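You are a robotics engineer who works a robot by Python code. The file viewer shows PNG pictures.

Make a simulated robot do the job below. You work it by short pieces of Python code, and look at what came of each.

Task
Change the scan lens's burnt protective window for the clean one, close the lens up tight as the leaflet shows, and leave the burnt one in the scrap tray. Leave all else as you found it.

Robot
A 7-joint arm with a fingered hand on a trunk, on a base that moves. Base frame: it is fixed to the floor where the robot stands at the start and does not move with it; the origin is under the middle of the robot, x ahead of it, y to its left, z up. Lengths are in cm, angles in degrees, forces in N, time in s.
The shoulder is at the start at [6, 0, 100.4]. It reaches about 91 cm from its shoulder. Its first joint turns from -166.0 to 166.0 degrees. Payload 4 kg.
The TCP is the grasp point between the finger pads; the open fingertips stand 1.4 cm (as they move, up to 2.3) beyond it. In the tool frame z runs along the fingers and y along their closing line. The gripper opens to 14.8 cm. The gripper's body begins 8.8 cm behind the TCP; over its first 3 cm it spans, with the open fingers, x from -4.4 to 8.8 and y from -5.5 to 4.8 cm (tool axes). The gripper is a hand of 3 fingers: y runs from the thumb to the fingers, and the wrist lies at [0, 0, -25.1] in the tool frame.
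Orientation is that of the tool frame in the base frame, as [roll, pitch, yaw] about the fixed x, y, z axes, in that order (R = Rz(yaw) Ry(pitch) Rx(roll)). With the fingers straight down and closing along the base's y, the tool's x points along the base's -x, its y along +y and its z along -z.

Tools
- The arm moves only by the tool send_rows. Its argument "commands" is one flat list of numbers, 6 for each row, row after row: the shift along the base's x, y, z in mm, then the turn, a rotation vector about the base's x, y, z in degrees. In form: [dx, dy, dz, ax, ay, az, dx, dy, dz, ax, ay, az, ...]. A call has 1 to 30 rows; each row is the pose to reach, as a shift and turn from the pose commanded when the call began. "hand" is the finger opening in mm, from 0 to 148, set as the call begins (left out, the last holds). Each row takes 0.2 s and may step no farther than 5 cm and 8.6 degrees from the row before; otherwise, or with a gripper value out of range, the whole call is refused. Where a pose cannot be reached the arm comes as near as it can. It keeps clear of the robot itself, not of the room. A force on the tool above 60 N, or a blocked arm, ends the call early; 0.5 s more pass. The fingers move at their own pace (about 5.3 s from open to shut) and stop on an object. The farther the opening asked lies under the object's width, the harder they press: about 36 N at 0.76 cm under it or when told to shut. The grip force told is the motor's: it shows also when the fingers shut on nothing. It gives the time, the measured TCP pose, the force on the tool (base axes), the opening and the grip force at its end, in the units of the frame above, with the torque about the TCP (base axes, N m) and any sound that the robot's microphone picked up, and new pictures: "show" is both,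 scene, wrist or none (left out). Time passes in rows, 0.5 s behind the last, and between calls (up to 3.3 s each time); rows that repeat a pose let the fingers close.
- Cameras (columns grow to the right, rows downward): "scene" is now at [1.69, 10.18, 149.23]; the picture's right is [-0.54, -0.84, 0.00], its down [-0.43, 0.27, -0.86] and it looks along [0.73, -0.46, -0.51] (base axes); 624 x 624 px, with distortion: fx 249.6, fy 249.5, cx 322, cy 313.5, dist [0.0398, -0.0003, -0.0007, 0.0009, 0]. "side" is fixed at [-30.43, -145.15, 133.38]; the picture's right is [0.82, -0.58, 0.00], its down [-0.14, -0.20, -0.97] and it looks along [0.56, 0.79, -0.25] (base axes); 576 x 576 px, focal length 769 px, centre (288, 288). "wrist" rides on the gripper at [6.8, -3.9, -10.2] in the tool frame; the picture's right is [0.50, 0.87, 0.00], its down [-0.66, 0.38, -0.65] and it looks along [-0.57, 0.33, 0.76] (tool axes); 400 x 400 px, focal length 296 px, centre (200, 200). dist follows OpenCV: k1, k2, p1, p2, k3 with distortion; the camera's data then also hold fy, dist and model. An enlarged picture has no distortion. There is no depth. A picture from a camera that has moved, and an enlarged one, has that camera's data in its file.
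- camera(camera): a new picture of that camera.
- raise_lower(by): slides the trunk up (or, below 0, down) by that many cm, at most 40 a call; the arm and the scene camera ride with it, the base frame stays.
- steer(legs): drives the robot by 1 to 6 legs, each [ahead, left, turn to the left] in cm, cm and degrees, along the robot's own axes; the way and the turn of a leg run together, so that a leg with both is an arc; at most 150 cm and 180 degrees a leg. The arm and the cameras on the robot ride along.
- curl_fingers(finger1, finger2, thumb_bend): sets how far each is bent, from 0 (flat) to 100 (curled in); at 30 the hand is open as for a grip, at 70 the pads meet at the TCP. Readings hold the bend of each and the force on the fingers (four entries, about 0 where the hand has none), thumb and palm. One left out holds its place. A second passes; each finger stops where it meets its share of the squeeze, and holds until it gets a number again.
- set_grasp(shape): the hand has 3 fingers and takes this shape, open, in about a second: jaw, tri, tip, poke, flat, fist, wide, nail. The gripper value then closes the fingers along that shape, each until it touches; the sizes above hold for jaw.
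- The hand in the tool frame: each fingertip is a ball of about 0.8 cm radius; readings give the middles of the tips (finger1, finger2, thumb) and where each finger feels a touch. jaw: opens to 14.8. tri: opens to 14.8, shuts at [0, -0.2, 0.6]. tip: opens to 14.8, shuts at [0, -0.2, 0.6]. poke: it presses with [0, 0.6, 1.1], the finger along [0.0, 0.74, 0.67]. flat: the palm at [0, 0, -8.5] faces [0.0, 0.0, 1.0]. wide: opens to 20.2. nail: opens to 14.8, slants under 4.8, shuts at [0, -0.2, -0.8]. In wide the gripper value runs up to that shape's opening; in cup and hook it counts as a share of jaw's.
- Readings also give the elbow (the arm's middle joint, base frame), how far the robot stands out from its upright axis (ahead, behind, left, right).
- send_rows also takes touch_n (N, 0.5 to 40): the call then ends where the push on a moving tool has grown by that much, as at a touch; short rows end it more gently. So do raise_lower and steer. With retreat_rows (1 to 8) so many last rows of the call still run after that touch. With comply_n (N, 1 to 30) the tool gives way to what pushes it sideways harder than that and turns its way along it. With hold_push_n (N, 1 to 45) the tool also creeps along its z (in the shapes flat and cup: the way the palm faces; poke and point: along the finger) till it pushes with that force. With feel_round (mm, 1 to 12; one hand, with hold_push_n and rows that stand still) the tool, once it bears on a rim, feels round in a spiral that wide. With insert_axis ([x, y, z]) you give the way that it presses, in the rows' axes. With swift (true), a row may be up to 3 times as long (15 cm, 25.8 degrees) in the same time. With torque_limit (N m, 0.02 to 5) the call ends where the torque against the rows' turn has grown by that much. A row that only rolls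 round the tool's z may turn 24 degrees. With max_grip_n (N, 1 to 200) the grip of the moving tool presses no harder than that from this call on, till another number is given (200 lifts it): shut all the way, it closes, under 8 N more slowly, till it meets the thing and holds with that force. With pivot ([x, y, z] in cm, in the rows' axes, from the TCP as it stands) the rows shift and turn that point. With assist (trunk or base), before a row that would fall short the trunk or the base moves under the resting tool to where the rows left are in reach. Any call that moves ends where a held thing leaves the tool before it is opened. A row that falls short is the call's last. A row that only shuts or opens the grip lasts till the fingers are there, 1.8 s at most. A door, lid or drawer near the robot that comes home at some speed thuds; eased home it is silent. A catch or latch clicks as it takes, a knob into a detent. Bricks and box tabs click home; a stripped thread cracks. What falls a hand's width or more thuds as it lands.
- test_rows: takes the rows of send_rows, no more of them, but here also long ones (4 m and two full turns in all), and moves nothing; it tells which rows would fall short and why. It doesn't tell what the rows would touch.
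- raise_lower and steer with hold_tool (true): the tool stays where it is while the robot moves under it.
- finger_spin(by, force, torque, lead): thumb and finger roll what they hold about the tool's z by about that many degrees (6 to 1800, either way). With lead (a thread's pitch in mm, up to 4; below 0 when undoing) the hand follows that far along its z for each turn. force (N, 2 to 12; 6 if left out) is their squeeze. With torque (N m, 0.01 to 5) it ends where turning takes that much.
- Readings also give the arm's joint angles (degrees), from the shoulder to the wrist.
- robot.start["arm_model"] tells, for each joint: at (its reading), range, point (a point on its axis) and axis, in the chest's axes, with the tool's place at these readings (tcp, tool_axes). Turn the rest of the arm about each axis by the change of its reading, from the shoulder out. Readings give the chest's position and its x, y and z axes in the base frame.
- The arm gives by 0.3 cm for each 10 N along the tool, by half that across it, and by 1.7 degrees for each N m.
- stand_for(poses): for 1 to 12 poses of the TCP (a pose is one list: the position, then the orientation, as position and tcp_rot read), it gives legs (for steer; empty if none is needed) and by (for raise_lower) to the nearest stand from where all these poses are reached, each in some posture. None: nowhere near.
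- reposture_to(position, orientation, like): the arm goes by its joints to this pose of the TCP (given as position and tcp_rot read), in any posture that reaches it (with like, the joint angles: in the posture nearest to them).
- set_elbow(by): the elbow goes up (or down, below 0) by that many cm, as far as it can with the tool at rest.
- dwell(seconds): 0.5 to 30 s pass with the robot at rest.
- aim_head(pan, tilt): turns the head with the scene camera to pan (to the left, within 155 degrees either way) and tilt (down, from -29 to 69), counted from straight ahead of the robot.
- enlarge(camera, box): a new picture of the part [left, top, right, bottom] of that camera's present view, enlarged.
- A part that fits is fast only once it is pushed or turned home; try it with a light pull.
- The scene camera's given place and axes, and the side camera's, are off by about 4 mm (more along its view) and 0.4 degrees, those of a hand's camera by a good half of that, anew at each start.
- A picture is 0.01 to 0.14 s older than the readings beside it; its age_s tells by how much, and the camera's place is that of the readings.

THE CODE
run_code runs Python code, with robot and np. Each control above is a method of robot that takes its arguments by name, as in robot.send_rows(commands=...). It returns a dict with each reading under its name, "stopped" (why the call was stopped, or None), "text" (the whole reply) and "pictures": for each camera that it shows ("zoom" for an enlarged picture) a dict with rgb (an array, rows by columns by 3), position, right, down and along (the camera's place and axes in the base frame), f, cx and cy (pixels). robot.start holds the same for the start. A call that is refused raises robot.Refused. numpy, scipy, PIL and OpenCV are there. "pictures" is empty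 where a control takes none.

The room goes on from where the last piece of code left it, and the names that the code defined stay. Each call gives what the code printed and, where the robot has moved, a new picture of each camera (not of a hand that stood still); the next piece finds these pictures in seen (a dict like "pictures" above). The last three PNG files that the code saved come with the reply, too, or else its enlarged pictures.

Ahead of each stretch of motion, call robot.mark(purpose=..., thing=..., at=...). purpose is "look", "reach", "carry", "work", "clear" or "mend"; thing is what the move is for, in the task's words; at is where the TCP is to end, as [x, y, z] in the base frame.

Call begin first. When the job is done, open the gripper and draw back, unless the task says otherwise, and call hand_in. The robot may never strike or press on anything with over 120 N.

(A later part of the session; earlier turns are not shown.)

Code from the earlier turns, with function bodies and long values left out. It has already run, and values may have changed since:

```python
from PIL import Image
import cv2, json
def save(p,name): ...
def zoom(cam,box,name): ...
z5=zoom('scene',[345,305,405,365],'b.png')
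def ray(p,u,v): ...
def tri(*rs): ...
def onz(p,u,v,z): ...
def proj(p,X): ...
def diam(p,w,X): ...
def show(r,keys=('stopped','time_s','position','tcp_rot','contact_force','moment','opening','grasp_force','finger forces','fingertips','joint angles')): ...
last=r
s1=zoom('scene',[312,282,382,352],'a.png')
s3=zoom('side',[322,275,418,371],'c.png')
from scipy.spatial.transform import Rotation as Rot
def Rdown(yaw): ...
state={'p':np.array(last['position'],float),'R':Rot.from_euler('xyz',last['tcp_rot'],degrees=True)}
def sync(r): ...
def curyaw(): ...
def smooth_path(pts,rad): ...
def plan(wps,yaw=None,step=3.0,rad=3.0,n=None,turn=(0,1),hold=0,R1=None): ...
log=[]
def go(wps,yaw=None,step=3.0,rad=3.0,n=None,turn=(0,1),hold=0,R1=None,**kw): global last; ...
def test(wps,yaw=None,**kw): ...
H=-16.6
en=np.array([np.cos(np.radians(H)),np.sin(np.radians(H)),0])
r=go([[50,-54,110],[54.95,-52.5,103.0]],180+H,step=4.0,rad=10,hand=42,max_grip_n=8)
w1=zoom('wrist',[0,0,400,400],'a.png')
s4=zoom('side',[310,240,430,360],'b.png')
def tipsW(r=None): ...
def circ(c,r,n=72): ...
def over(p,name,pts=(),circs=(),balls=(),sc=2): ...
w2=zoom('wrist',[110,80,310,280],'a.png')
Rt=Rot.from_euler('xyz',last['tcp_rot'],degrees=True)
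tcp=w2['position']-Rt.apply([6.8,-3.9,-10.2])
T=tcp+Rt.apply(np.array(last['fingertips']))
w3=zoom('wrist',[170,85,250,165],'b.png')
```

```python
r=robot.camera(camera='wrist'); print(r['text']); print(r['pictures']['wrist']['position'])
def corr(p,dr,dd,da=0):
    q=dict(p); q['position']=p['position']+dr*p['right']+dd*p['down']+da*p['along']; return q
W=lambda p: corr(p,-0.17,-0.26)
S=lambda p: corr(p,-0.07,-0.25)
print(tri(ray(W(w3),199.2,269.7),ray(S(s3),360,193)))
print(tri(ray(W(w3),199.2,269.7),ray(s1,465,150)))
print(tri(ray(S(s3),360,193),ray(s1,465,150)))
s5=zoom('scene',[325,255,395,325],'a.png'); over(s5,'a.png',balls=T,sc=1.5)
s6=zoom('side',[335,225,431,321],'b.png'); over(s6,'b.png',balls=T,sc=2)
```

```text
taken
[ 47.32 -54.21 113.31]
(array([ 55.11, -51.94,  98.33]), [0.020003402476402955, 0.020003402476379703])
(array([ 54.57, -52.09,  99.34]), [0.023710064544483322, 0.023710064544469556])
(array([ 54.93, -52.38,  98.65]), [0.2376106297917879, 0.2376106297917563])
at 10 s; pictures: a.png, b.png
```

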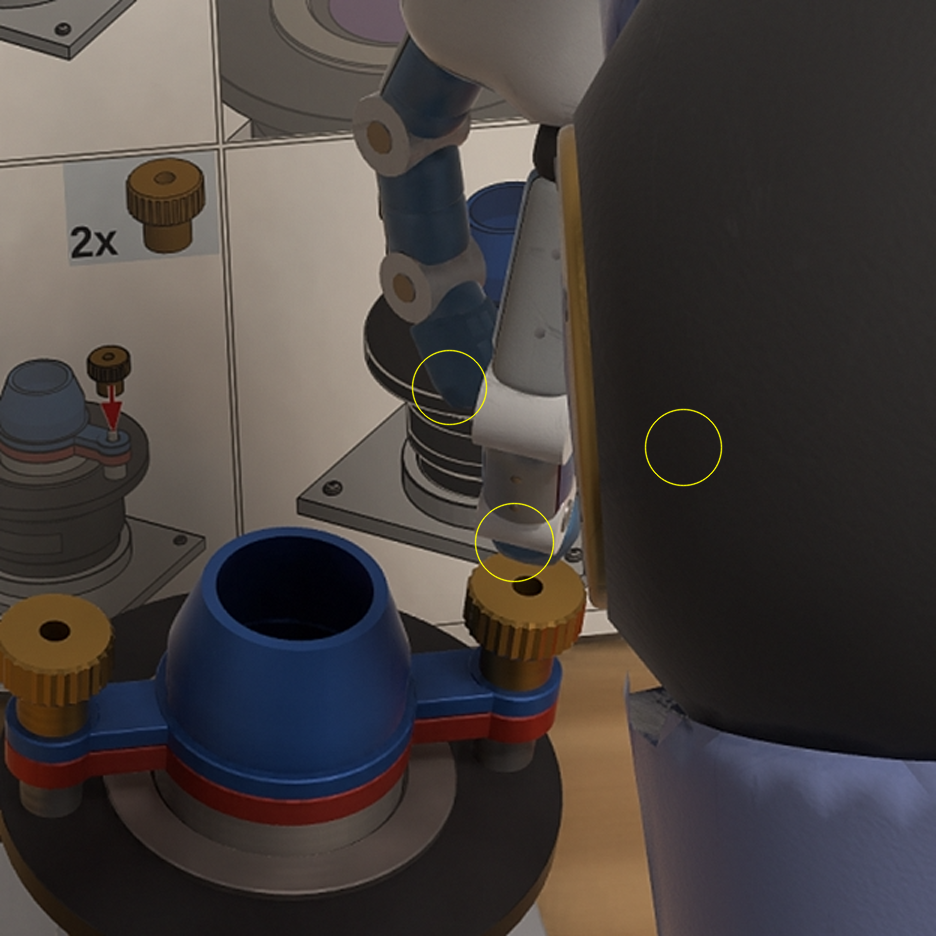

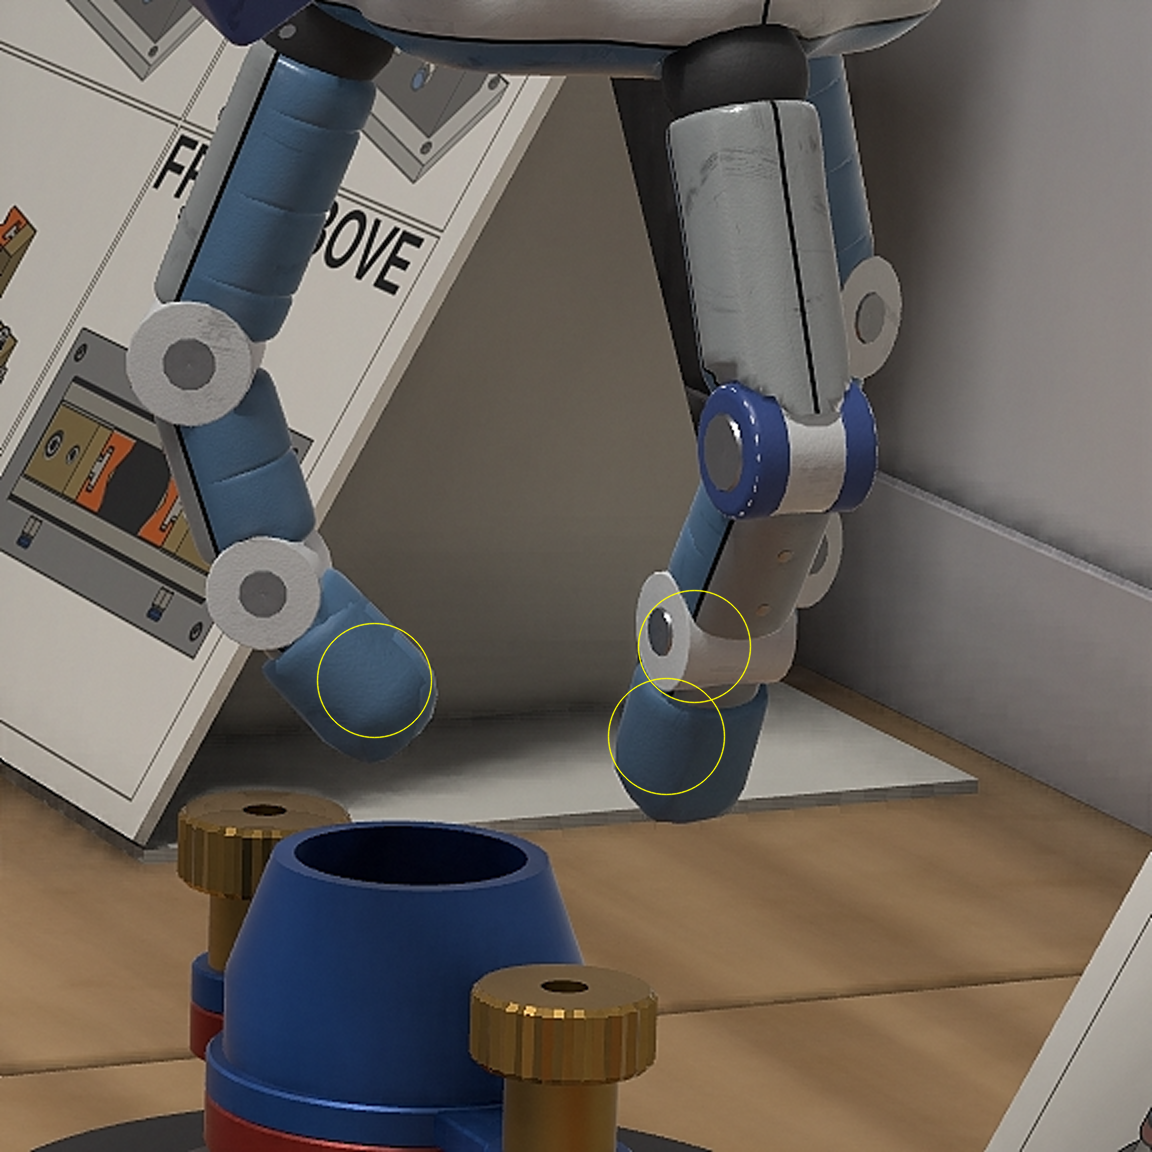

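```python
SC=lambda p: corr(p,-0.38,0.42)
print(tri(ray(W(w3),199.2,269.7),ray(S(s3),360,193),ray(SC(s1),465,150)))
robot.mark(purpose='reach',thing='right thumb nut of the scan lens',at=[55.0,-52.05,98.6])
r=go([[55.0,-52.05,101.5],[55.0,-52.05,98.6]],step=1.3,touch_n=6)
w4=zoom('wrist',[100,100,300,300],'a.png'); over(W(w4),'a.png',balls=tipsW(),pts=[last['position']])
s7=zoom('side',[335,260,431,356],'b.png'); over(S(s7),'b.png',balls=tipsW(),pts=[last['position']],sc=1.5)
print(w4['position'])
```

```text
(array([ 55.05, -52.  ,  98.4 ]), [0.06244927025830849, 0.04305772894771795, 0.053160196558278645])
stopped: None; time_s: 12.6; position: [55.14, -52.11, 98.67]; tcp_rot: [179.9, -0.1, 163.6]; contact_force: [0.1, 0.7, -0.6]; moment: [-0.02, -0.02, -0.01]; opening: 4.23; grasp_force: 0.2; finger forces: [0.1, 0.0, 0.0, 0.1, 0.1, 0.1]; fingertips: [[2.49, 1.35, 0.6], [-2.54, 1.47, 0.52], [0.07, -2.92, 0.57]]; joint angles: [-11.7, 24.5, -25.2, 84.7, 10.6, 73.2, -104.6]
cmd [ 55.   -52.05  98.6 ]
[ 47.38 -53.79 108.88]
at 13 s; pictures: scene, wrist, side, a.png, b.png
```

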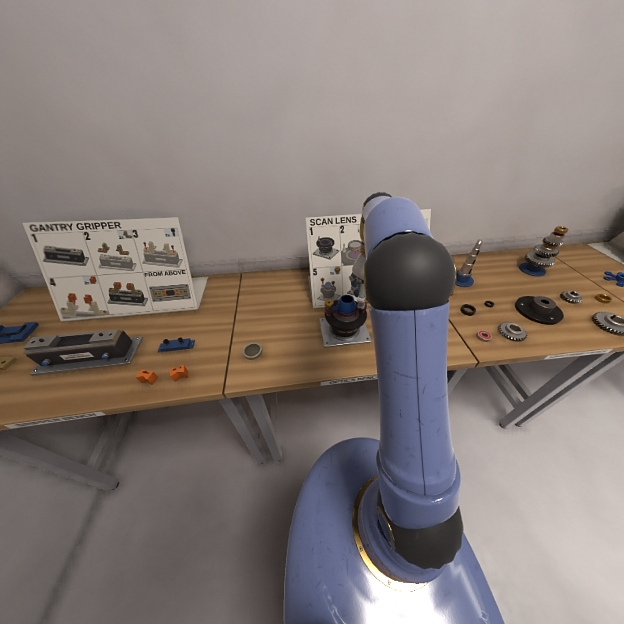

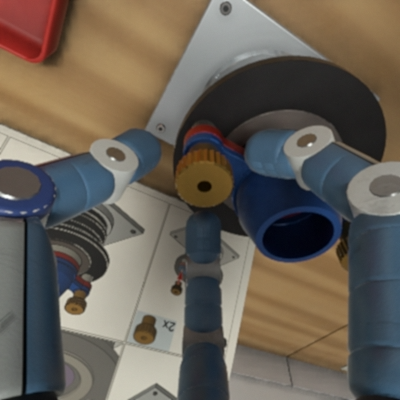

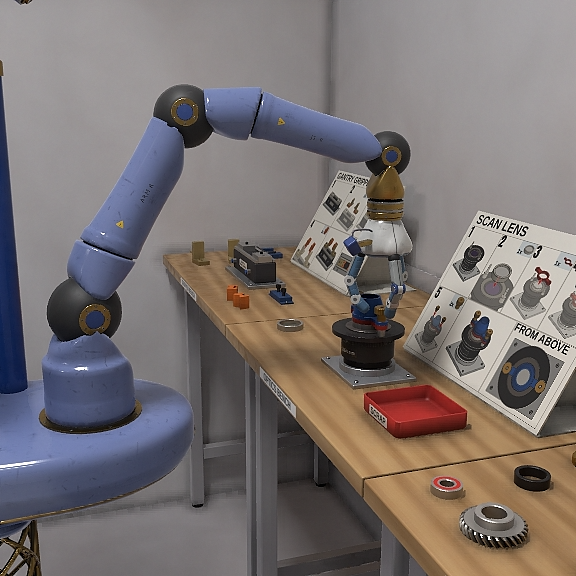

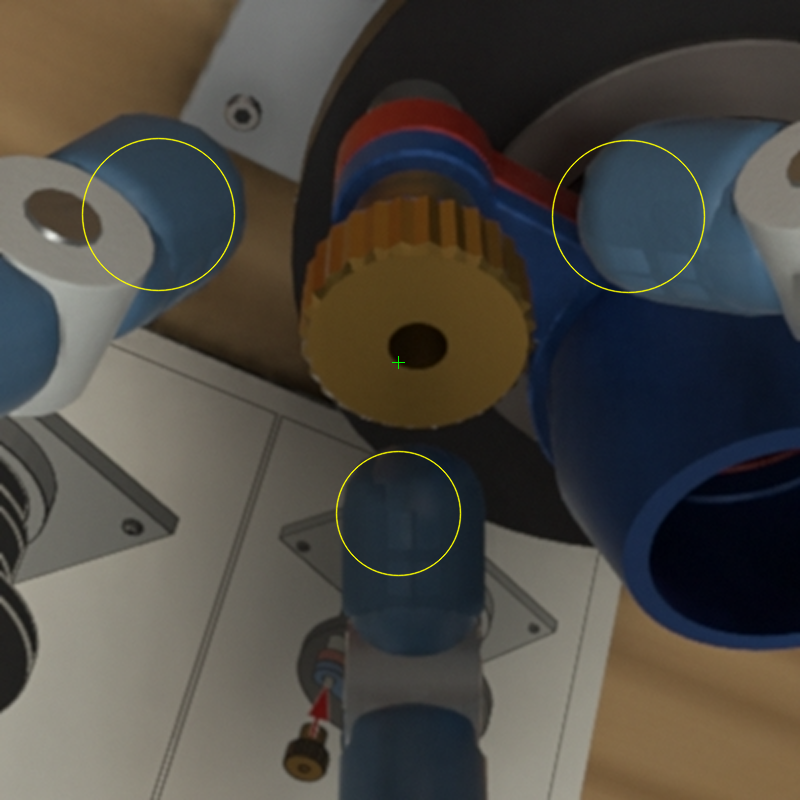

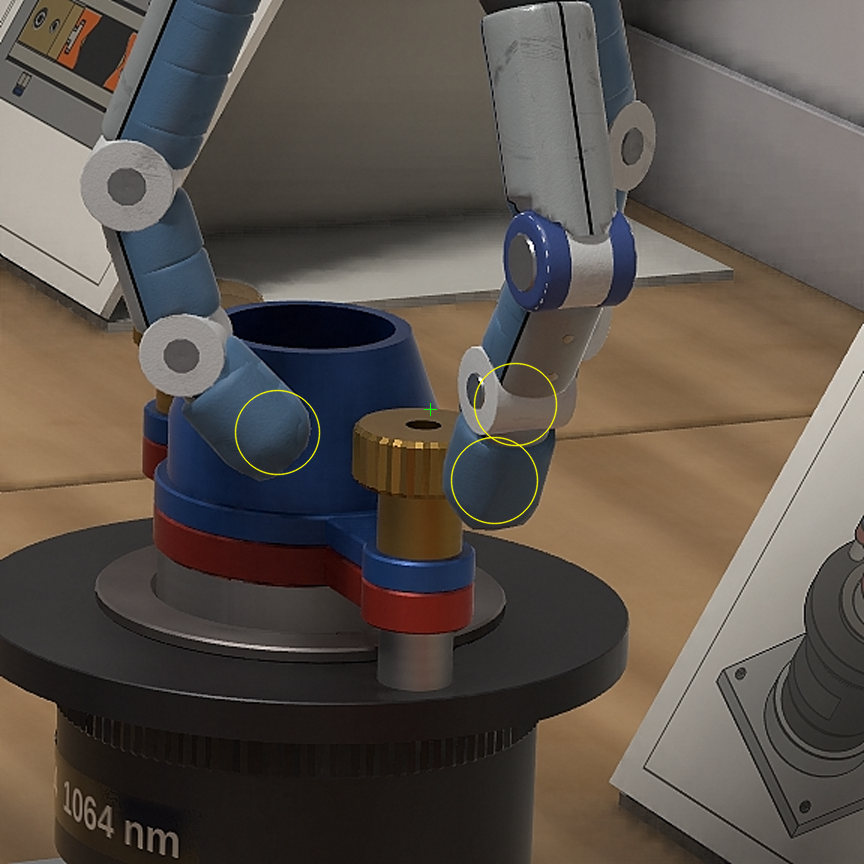

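```python
robot.mark(purpose='work',thing='right thumb nut of the scan lens',at=[55.0,-52.05,98.8])
r=robot.finger_spin(by=-360,force=10,lead=-1.5); last=r; print(r['text'])
w5=zoom('wrist',[100,100,300,300],'a.png'); over(w5,'a.png')
s8=zoom('side',[335,260,431,356],'b.png'); over(s8,'b.png',sc=1.5)
```

```text
time_s: 44.0
position: [55.12, -51.83, 99.56]
tcp_rot: [179.2, 0.7, 164.2]
contact_force: [-0.6, -0.4, -0.7]
mean force: [-0.1, 0.41, -0.47]
moment: [0.01, 0.01, -0.01]
opening: 3.08
grasp_force: 0.0
shape: tip
bend: [62.0, 62.0, 62.0]
finger forces: [0.1, 0.0, 0.1, 0.0, 0.1, 0.0]
fingertips: [[2.0, 1.21, 0.65], [-1.97, 1.12, 0.64], [0.0, -2.37, 0.62]]
joint angles: [0.6, 22.4, -8.3, 83.9, 4.2, 73.4, -100.1]
elbow: [25.78, -38.64, 130.11]
trunk travel left (down, up): [-43.9, 15.1]
robot x, y, heading: [4.72, -31.46, -16.5]
stands out: [60.1, 34.5, 32.8, 30.9]
chest position: [4.68, -31.55, 100.37]
chest axes: [[0.9594, -0.2822, -0.0001], [0.2822, 0.9594, -0.0001], [0.0001, 0.0, 1.0]]
head pan, tilt: [-8.1, 44.9]
fingers rolled: -360.0
strokes: 3
at 44 s; pictures: scene, wrist, side, a.png, b.png
```

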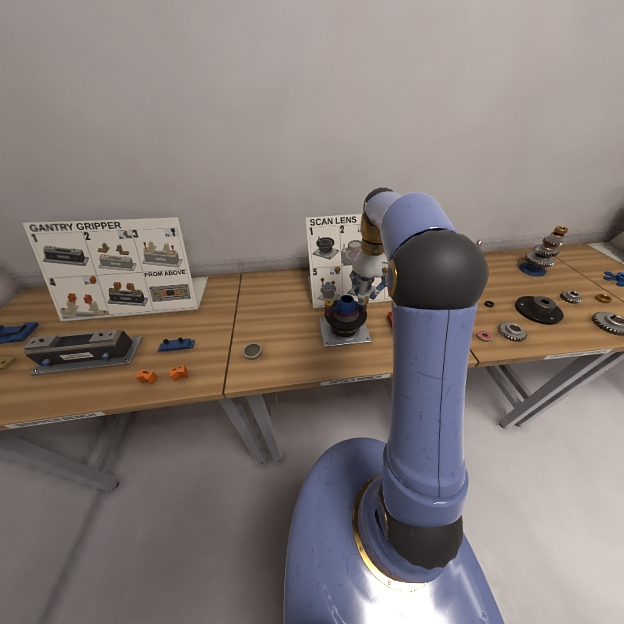

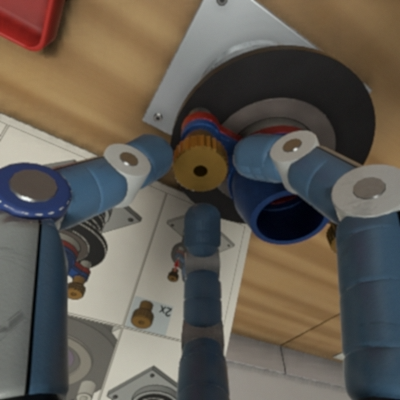

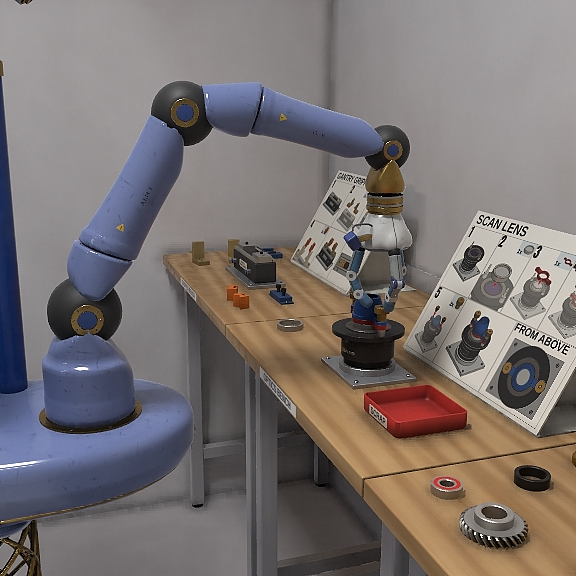

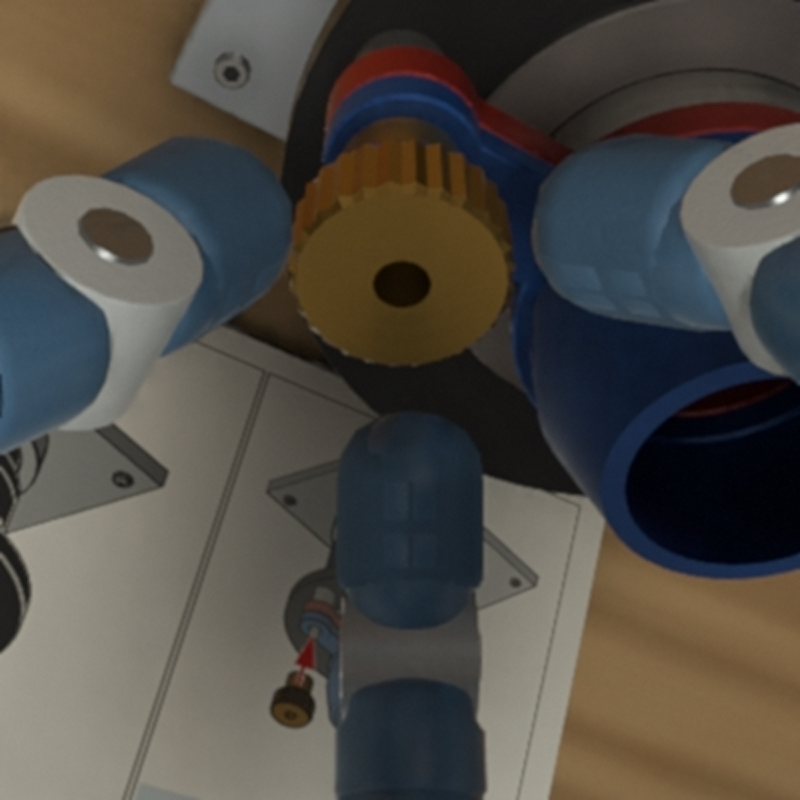

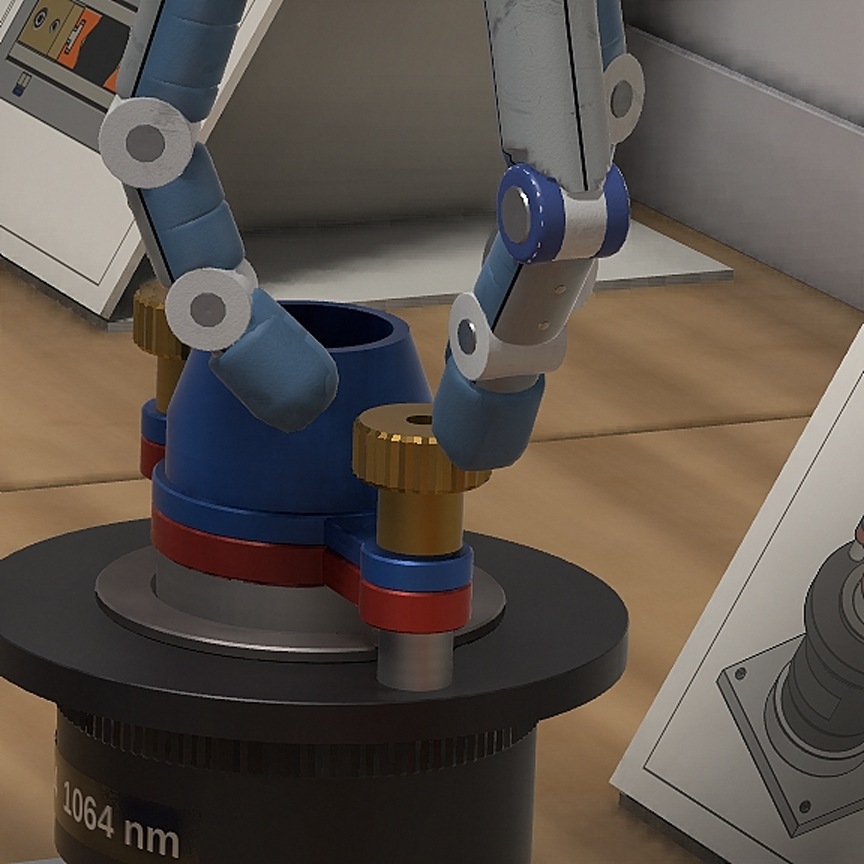

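```python
# nozzle profile relative to the tight nut's top
prof=np.array([[1.55,0.62],[1.87,0.62],[2.5,-1.45],[2.62,-2.45]])
pp=np.vstack([np.linspace(prof[i],prof[i+1],20) for i in range(3)])
def clear(th,zc,r0):
    t=np.linspace(0,1,20); rr=r0+1.55*t; z=zc+1.55*t; best=9
    for w in (-0.2,0,0.2):
        x=rr*np.cos(np.radians(th))-w*np.sin(np.radians(th))-5.2; y=rr*np.sin(np.radians(th))+w*np.cos(np.radians(th))
        rho=np.hypot(x,y); best=min(best,np.min(np.hypot(rho[:,None]-pp[:,0],z[:,None]-pp[:,1]))-0.8)
    return best
for zc,r0 in [(-0.5,2.35),(-0.3,2.35),(0,2.35),(0.3,2.35),(0.3,2.1),(0.55,2.1),(0.65,2.1),(0.65,1.85)]:
    print(zc,r0,np.array([clear(th,zc,r0) for th in (0,10,20,25,30,35,40,45)]))
l1=zoom('side',[475,255,523,303],'a.png'); over(l1,'a.png',sc=2)
l2=zoom('scene',[336,232,374,270],'b.png'); over(l2,'b.png',sc=1.5)
```

```text
-0.5 2.35 [-0.78 -0.78 -0.59 -0.37 -0.1   0.18  0.43  0.64]
-0.3 2.35 [-0.74 -0.72 -0.48 -0.28 -0.03  0.24  0.48  0.7 ]
0 2.35 [-0.54 -0.51 -0.31 -0.13  0.08  0.32  0.57  0.79]
0.3 2.35 [-0.33 -0.31 -0.13  0.02  0.21  0.42  0.66  0.87]
0.3 2.1 [-0.15 -0.13  0.02  0.16  0.32  0.52  0.73  0.95]
0.55 2.1 [0.02 0.04 0.18 0.3  0.45 0.62 0.81 1.02]
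0.65 2.1 [0.09 0.11 0.24 0.35 0.5  0.66 0.85 1.05]
0.65 1.85 [0.27 0.28 0.4  0.5  0.63 0.78 0.94 1.12]
at 44 s; pictures: a.png, b.png
```

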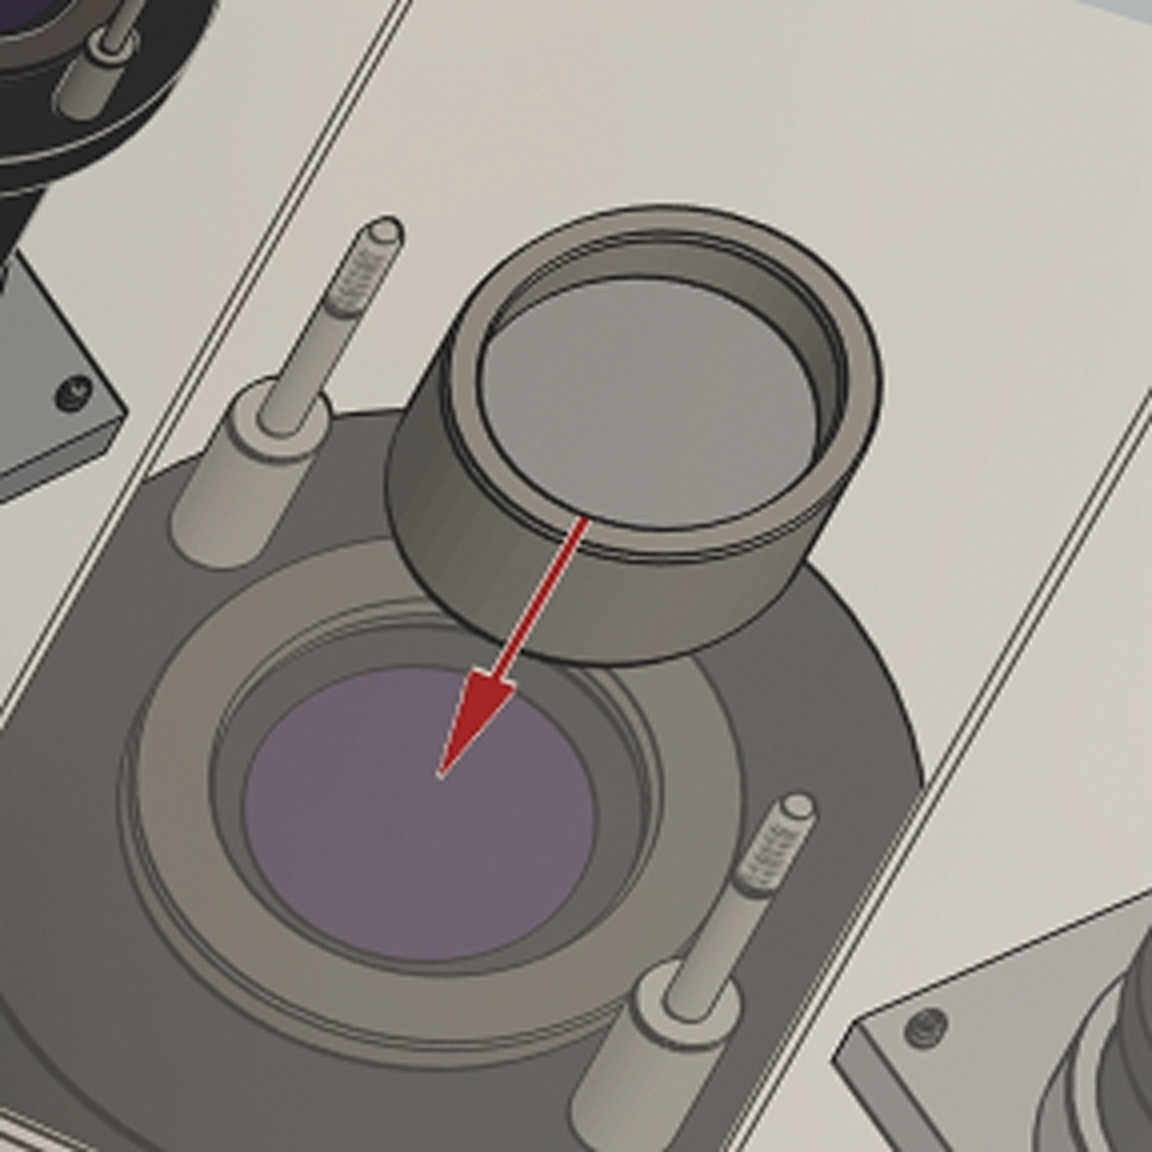

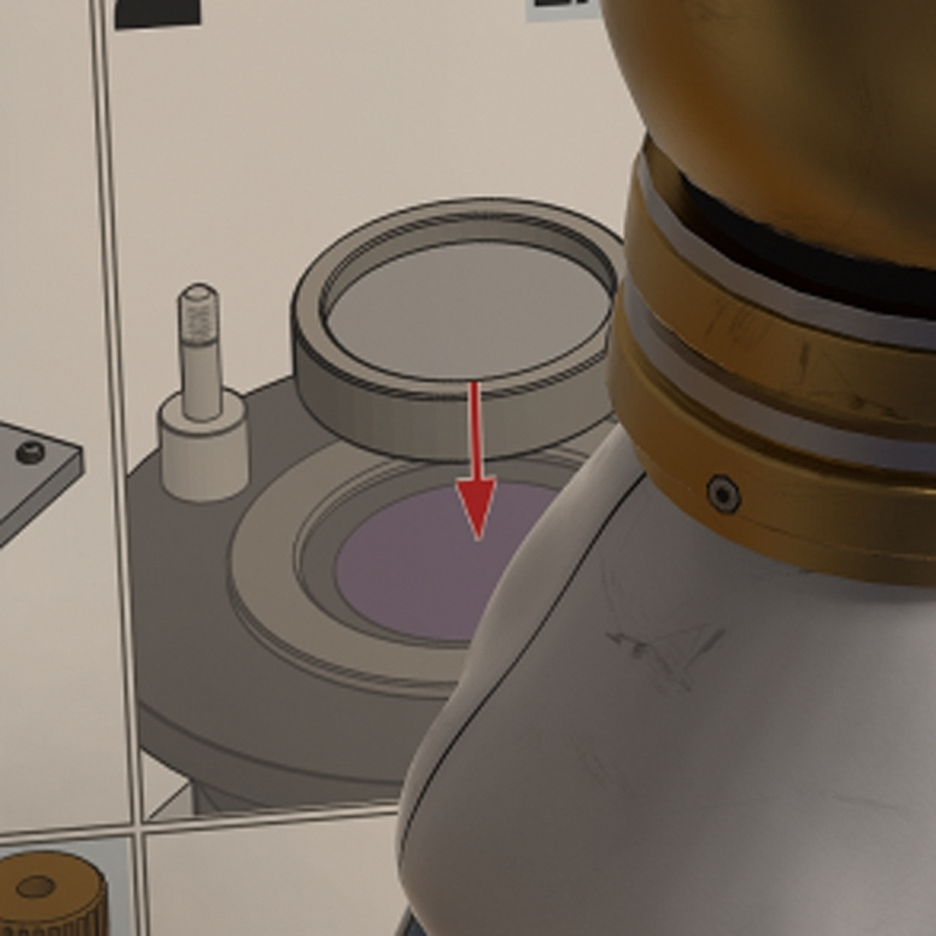

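```python
sync(last)
def roll_rows(ang,pre=0,vmax=23.0,post=0):
    n=1
    while True:
        w=np.minimum(np.minimum(np.arange(1,n+1),np.arange(n,0,-1))/2.0,1.0)
        if abs(ang)/w.sum()*w.max()<=vmax: break
        n+=1
    a=np.cumsum(w)/w.sum()*ang
    a=np.r_[np.zeros(pre),a,np.full(post,ang)]
    rows=np.zeros((len(a),6)); rows[:,5]=a; return rows
def roll(ang,pre=0,vmax=23.0,post=0,quiet=False,**kw):
    global last
    rows=roll_rows(ang,pre,vmax,post)
    r=robot.send_rows(commands=[float(x) for x in rows.ravel()],**kw); last=r; log.append(r)
    if r['stopped']:
        print(r['text']); state['R']=Rdown(r['tcp_rot'][2])
    else: state['R']=Rot.from_rotvec([0,0,ang],degrees=True)*state['R']
    if 'sound' in r['text']: print(r['text'])
    show(r); return r
def cam_tcp(p):
    # TCP pose implied by a wrist picture's camera data
    return p['position']-state['R'].apply([6.8,-3.9,-10.2])
robot.mark(purpose='work',thing='right thumb nut of the scan lens',at=[55.05,-51.98,99.65])
r=go([[55.05,-51.98,99.65]],180+H,n=1,hand=24)
wa=zoom('wrist',[150,120,250,220],'a.png'); over(wa,'a.png'); print(cam_tcp(wa))
r=roll(-240,torque_limit=0.25)
wb=zoom('wrist',[150,120,250,220],'b.png'); over(wb,'b.png'); print(cam_tcp(wb))
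s9=zoom('side',[335,260,431,356],'c.png'); over(s9,'c.png',sc=1.5)
```

```text
stopped: None; time_s: 44.7; position: [55.02, -51.99, 99.74]; tcp_rot: [179.9, -0.3, 163.4]; contact_force: [-0.4, 0.1, 0.6]; moment: [0.0, -0.01, 0.01]; opening: 2.84; grasp_force: 2.0; finger forces: [0.0, 0.0, 0.0, 0.1, 0.0, 0.0]; fingertips: [[1.78, 1.03, 0.5], [-1.82, 0.98, 0.56], [-0.03, -2.01, 0.54]]; joint angles: [0.3, 22.9, -8.6, 82.9, 3.5, 74.7, -98.9]
cmd [ 55.05 -51.98  99.65]
[ 55.12 -52.02  99.79]
stopped: None; time_s: 47.6; position: [55.14, -51.92, 99.65]; tcp_rot: [-179.9, -0.2, -76.6]; contact_force: [0.9, -0.4, 0.2]; moment: [0.0, -0.03, 0.05]; opening: 2.45; grasp_force: 0.0; finger forces: [0.0, 0.0, 0.0, 0.1, 0.0, 0.0]; fingertips: [[1.73, 1.02, 0.58], [-1.75, 1.02, 0.51], [-0.01, -2.07, 0.63]]; joint angles: [-30.3, 31.4, -54.7, 83.3, 25.7, 78.4, 124.7]
[ 54.98 -51.96  99.8 ]
at 48 s; pictures: scene, wrist, side, a.png, b.png, c.png
```

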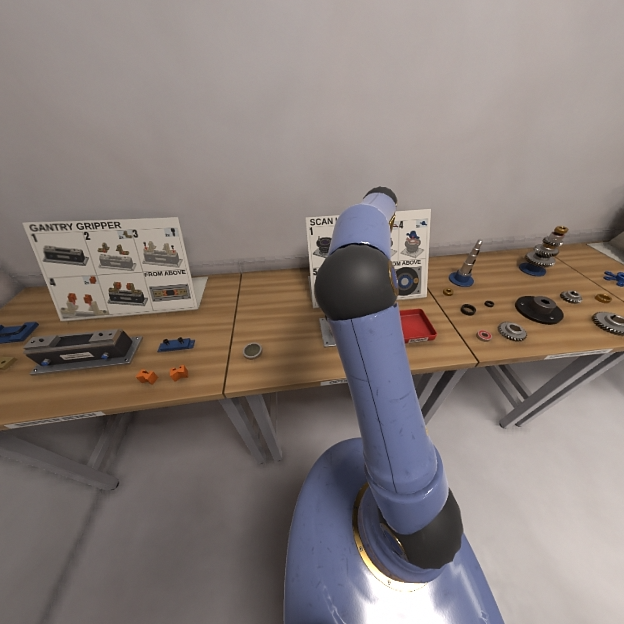

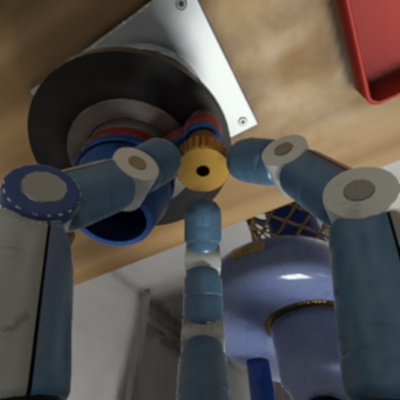

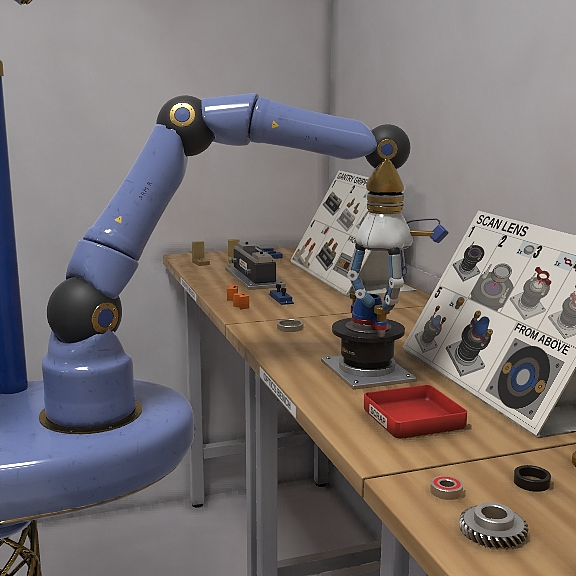

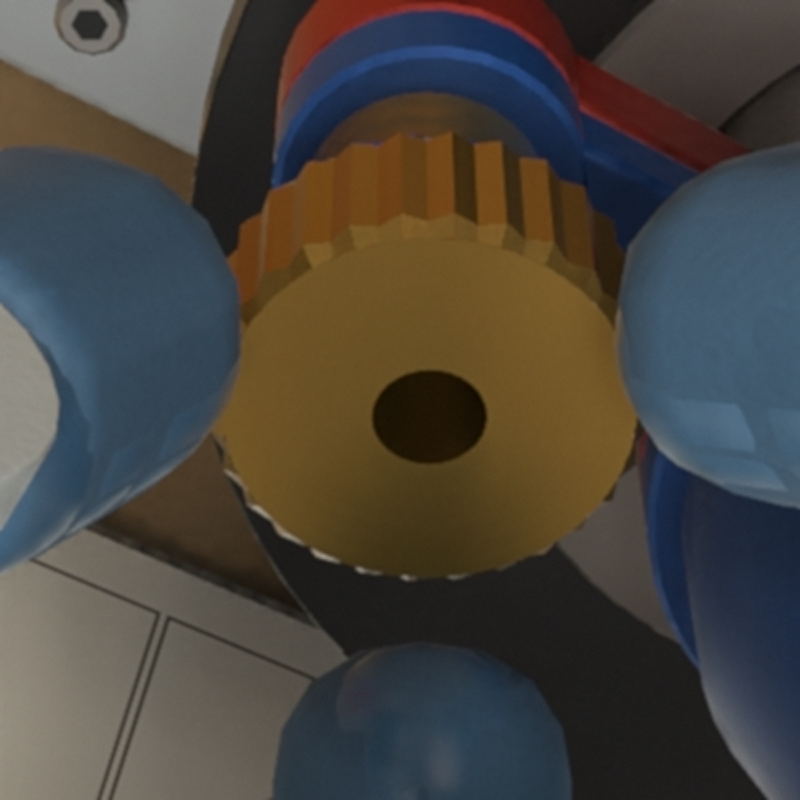

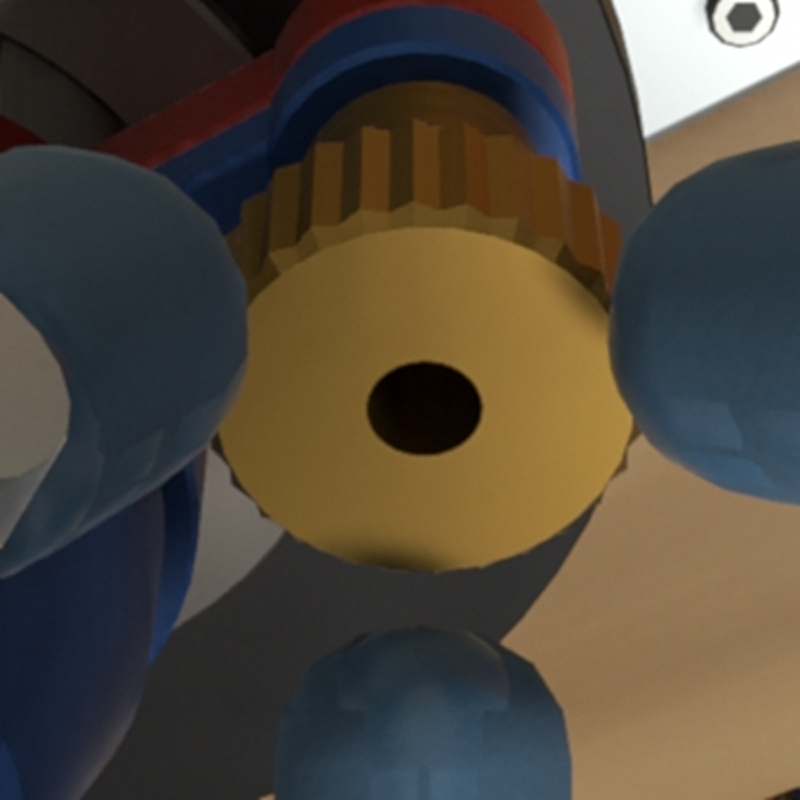

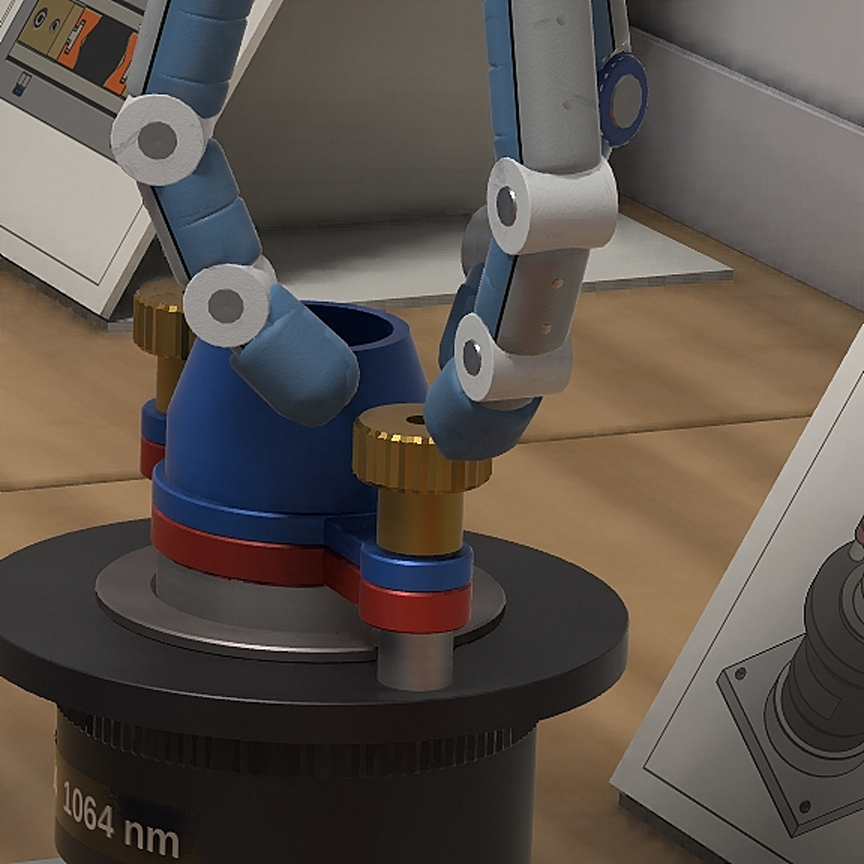

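```python
r=go([[55.05,-51.98,99.55]],n=1,hold=1,hand=15,max_grip_n=8)
print(r['text'])
s10=zoom('side',[335,260,431,356],'b.png'); over(s10,'b.png',sc=1.5)
if r['contact_force'][2]>1.5:
    r=roll(240,torque_limit=0.3)
    wa=zoom('wrist',[150,120,250,220],'a.png'); over(wa,'a.png'); print(cam_tcp(wa))
    s9=zoom('side',[335,260,431,356],'c.png'); over(s9,'c.png',sc=1.5)
```

```text
stopped: None; time_s: 48.4; position: [55.15, -51.93, 99.64]; tcp_rot: [-180.0, -0.2, -76.6]; contact_force: [-0.1, -0.3, 0.6]; moment: [0.0, 0.01, 0.03]; opening: 1.69; grasp_force: 5.5; finger forces: [0.6, 0.1, 0.0, 0.0, 0.0, 0.0]; fingertips: [[1.28, 0.76, 0.42], [-1.24, 0.63, 0.47], [-0.02, -1.47, 0.53]]; joint angles: [-30.3, 31.4, -54.6, 83.3, 25.7, 78.3, 124.7]
cmd [ 55.05 -51.98  99.55]
time_s: 48.4
position: [55.15, -51.93, 99.64]
tcp_rot: [-180.0, -0.2, -76.6]
contact_force: [-0.1, -0.3, 0.6]
moment: [0.0, 0.01, 0.03]
opening: 1.69
grasp_force: 5.5
shape: tip
bend: [67.0, 67.0, 65.0]
finger forces: [0.6, 0.1, 0.0, 0.0, 0.0, 0.0]
fingertips: [[1.28, 0.76, 0.42], [-1.24, 0.63, 0.47], [-0.02, -1.47, 0.53]]
touch: [[1.14, 0.59, 1.25], -, -]
joint angles: [-30.3, 31.4, -54.6, 83.3, 25.7, 78.3, 124.7]
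elbow: [29.85, -31.27, 128.14]
joints allow a turn about the tool's z of: [70.0, -320.0]
trunk travel left (down, up): [-43.9, 15.1]
robot x, y, heading: [4.72, -31.46, -16.5]
stands out: [63.7, 34.5, 32.8, 30.9]
chest position: [4.68, -31.55, 100.33]
chest axes: [[0.9594, -0.2822, 0.0], [0.2822, 0.9594, 0.0], [0.0, 0.0, 1.0]]
head pan, tilt: [-8.1, 44.9]
at 48 s; pictures: scene, wrist, side, b.png
```

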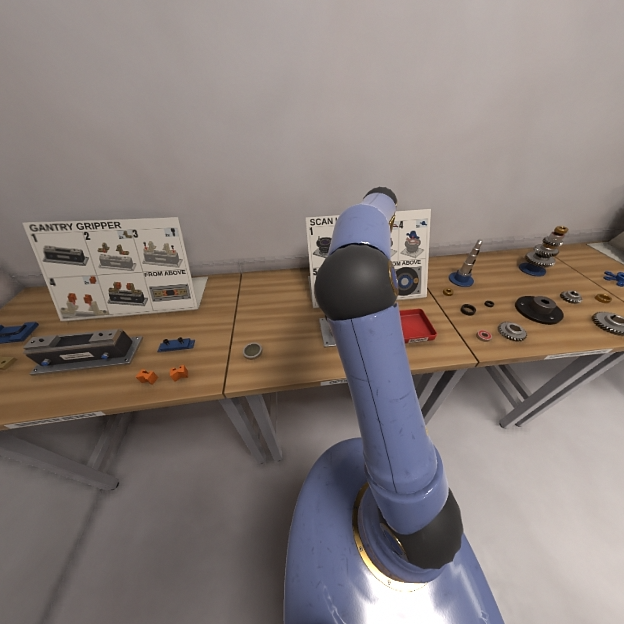

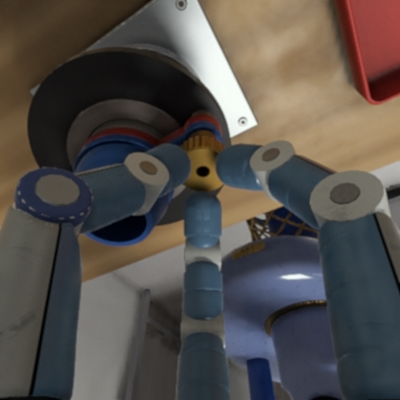

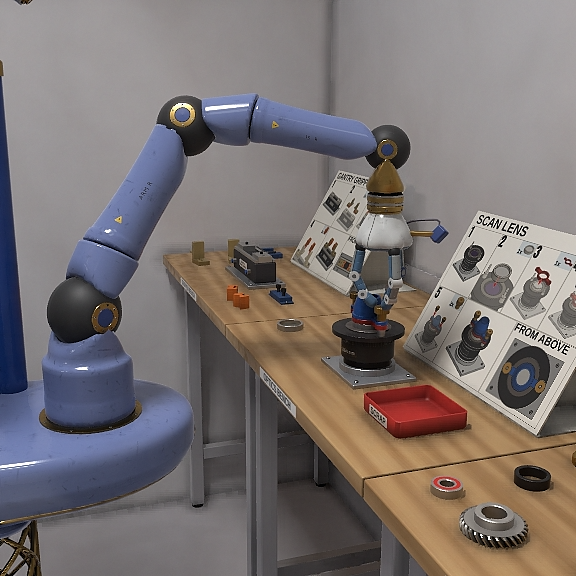

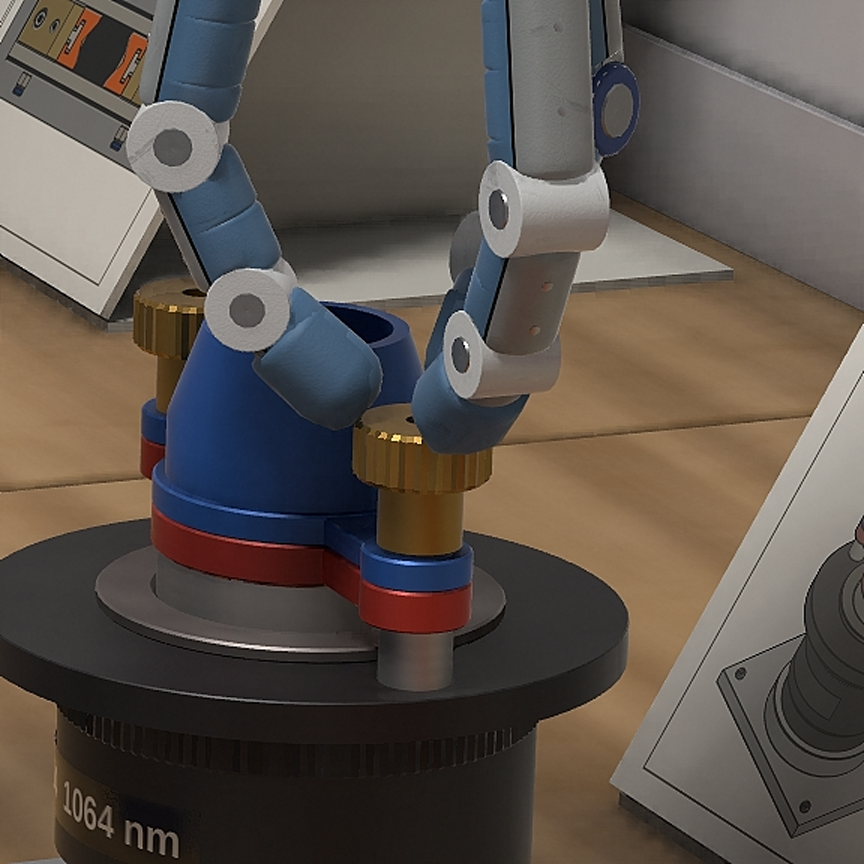

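```python
def stroke(dz,ang,pre=1,vmax=23.0,dxy=(0,0),post=0,**kw):
    global last
    rows=roll_rows(ang,pre,vmax,post); rows[:,2]=dz*10; rows[:,0]=dxy[0]*10; rows[:,1]=dxy[1]*10
    r=robot.send_rows(commands=[float(x) for x in rows.ravel()],**kw); last=r; log.append(r)
    state['p']=state['p']+[dxy[0],dxy[1],dz]
    if r['stopped']:
        print(r['text']); state['R']=Rdown(r['tcp_rot'][2])
    else: state['R']=Rot.from_rotvec([0,0,ang],degrees=True)*state['R']
    if 'sound' in r['text']: print(r['text'])
    show(r,('stopped','time_s','position','tcp_rot','contact_force','moment','opening','grasp_force','finger forces','fingertips','touch')); print('cmd',state['p']); return r
r=stroke(-0.18,264,torque_limit=0.3)
wa=zoom('wrist',[150,120,250,220],'a.png'); over(wa,'a.png'); print(cam_tcp(wa))
s9=zoom('side',[358,295,406,343],'c.png'); over(s9,'c.png',sc=1.5)
```

```text
stopped: None; time_s: 51.7; position: [55.03, -51.96, 99.77]; tcp_rot: [179.7, 0.1, -172.8]; contact_force: [0.2, 0.4, 6.3]; moment: [0.06, 0.02, -0.03]; opening: 1.73; grasp_force: 7.7; finger forces: [7.3, 5.3, 0.0, 0.0, 3.0, 0.1]; fingertips: [[1.18, 0.72, 0.52], [-1.28, 0.53, 0.54], [0.03, -1.3, 0.42]]; touch: [[1.07, 0.4, 1.27], [-1.09, 0.7, 1.23], [-0.36, -1.34, 1.25]]
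cmd [ 55.05 -51.98  99.37]
[ 54.97 -51.85  99.64]
at 52 s; pictures: scene, wrist, side, a.png, c.png
```

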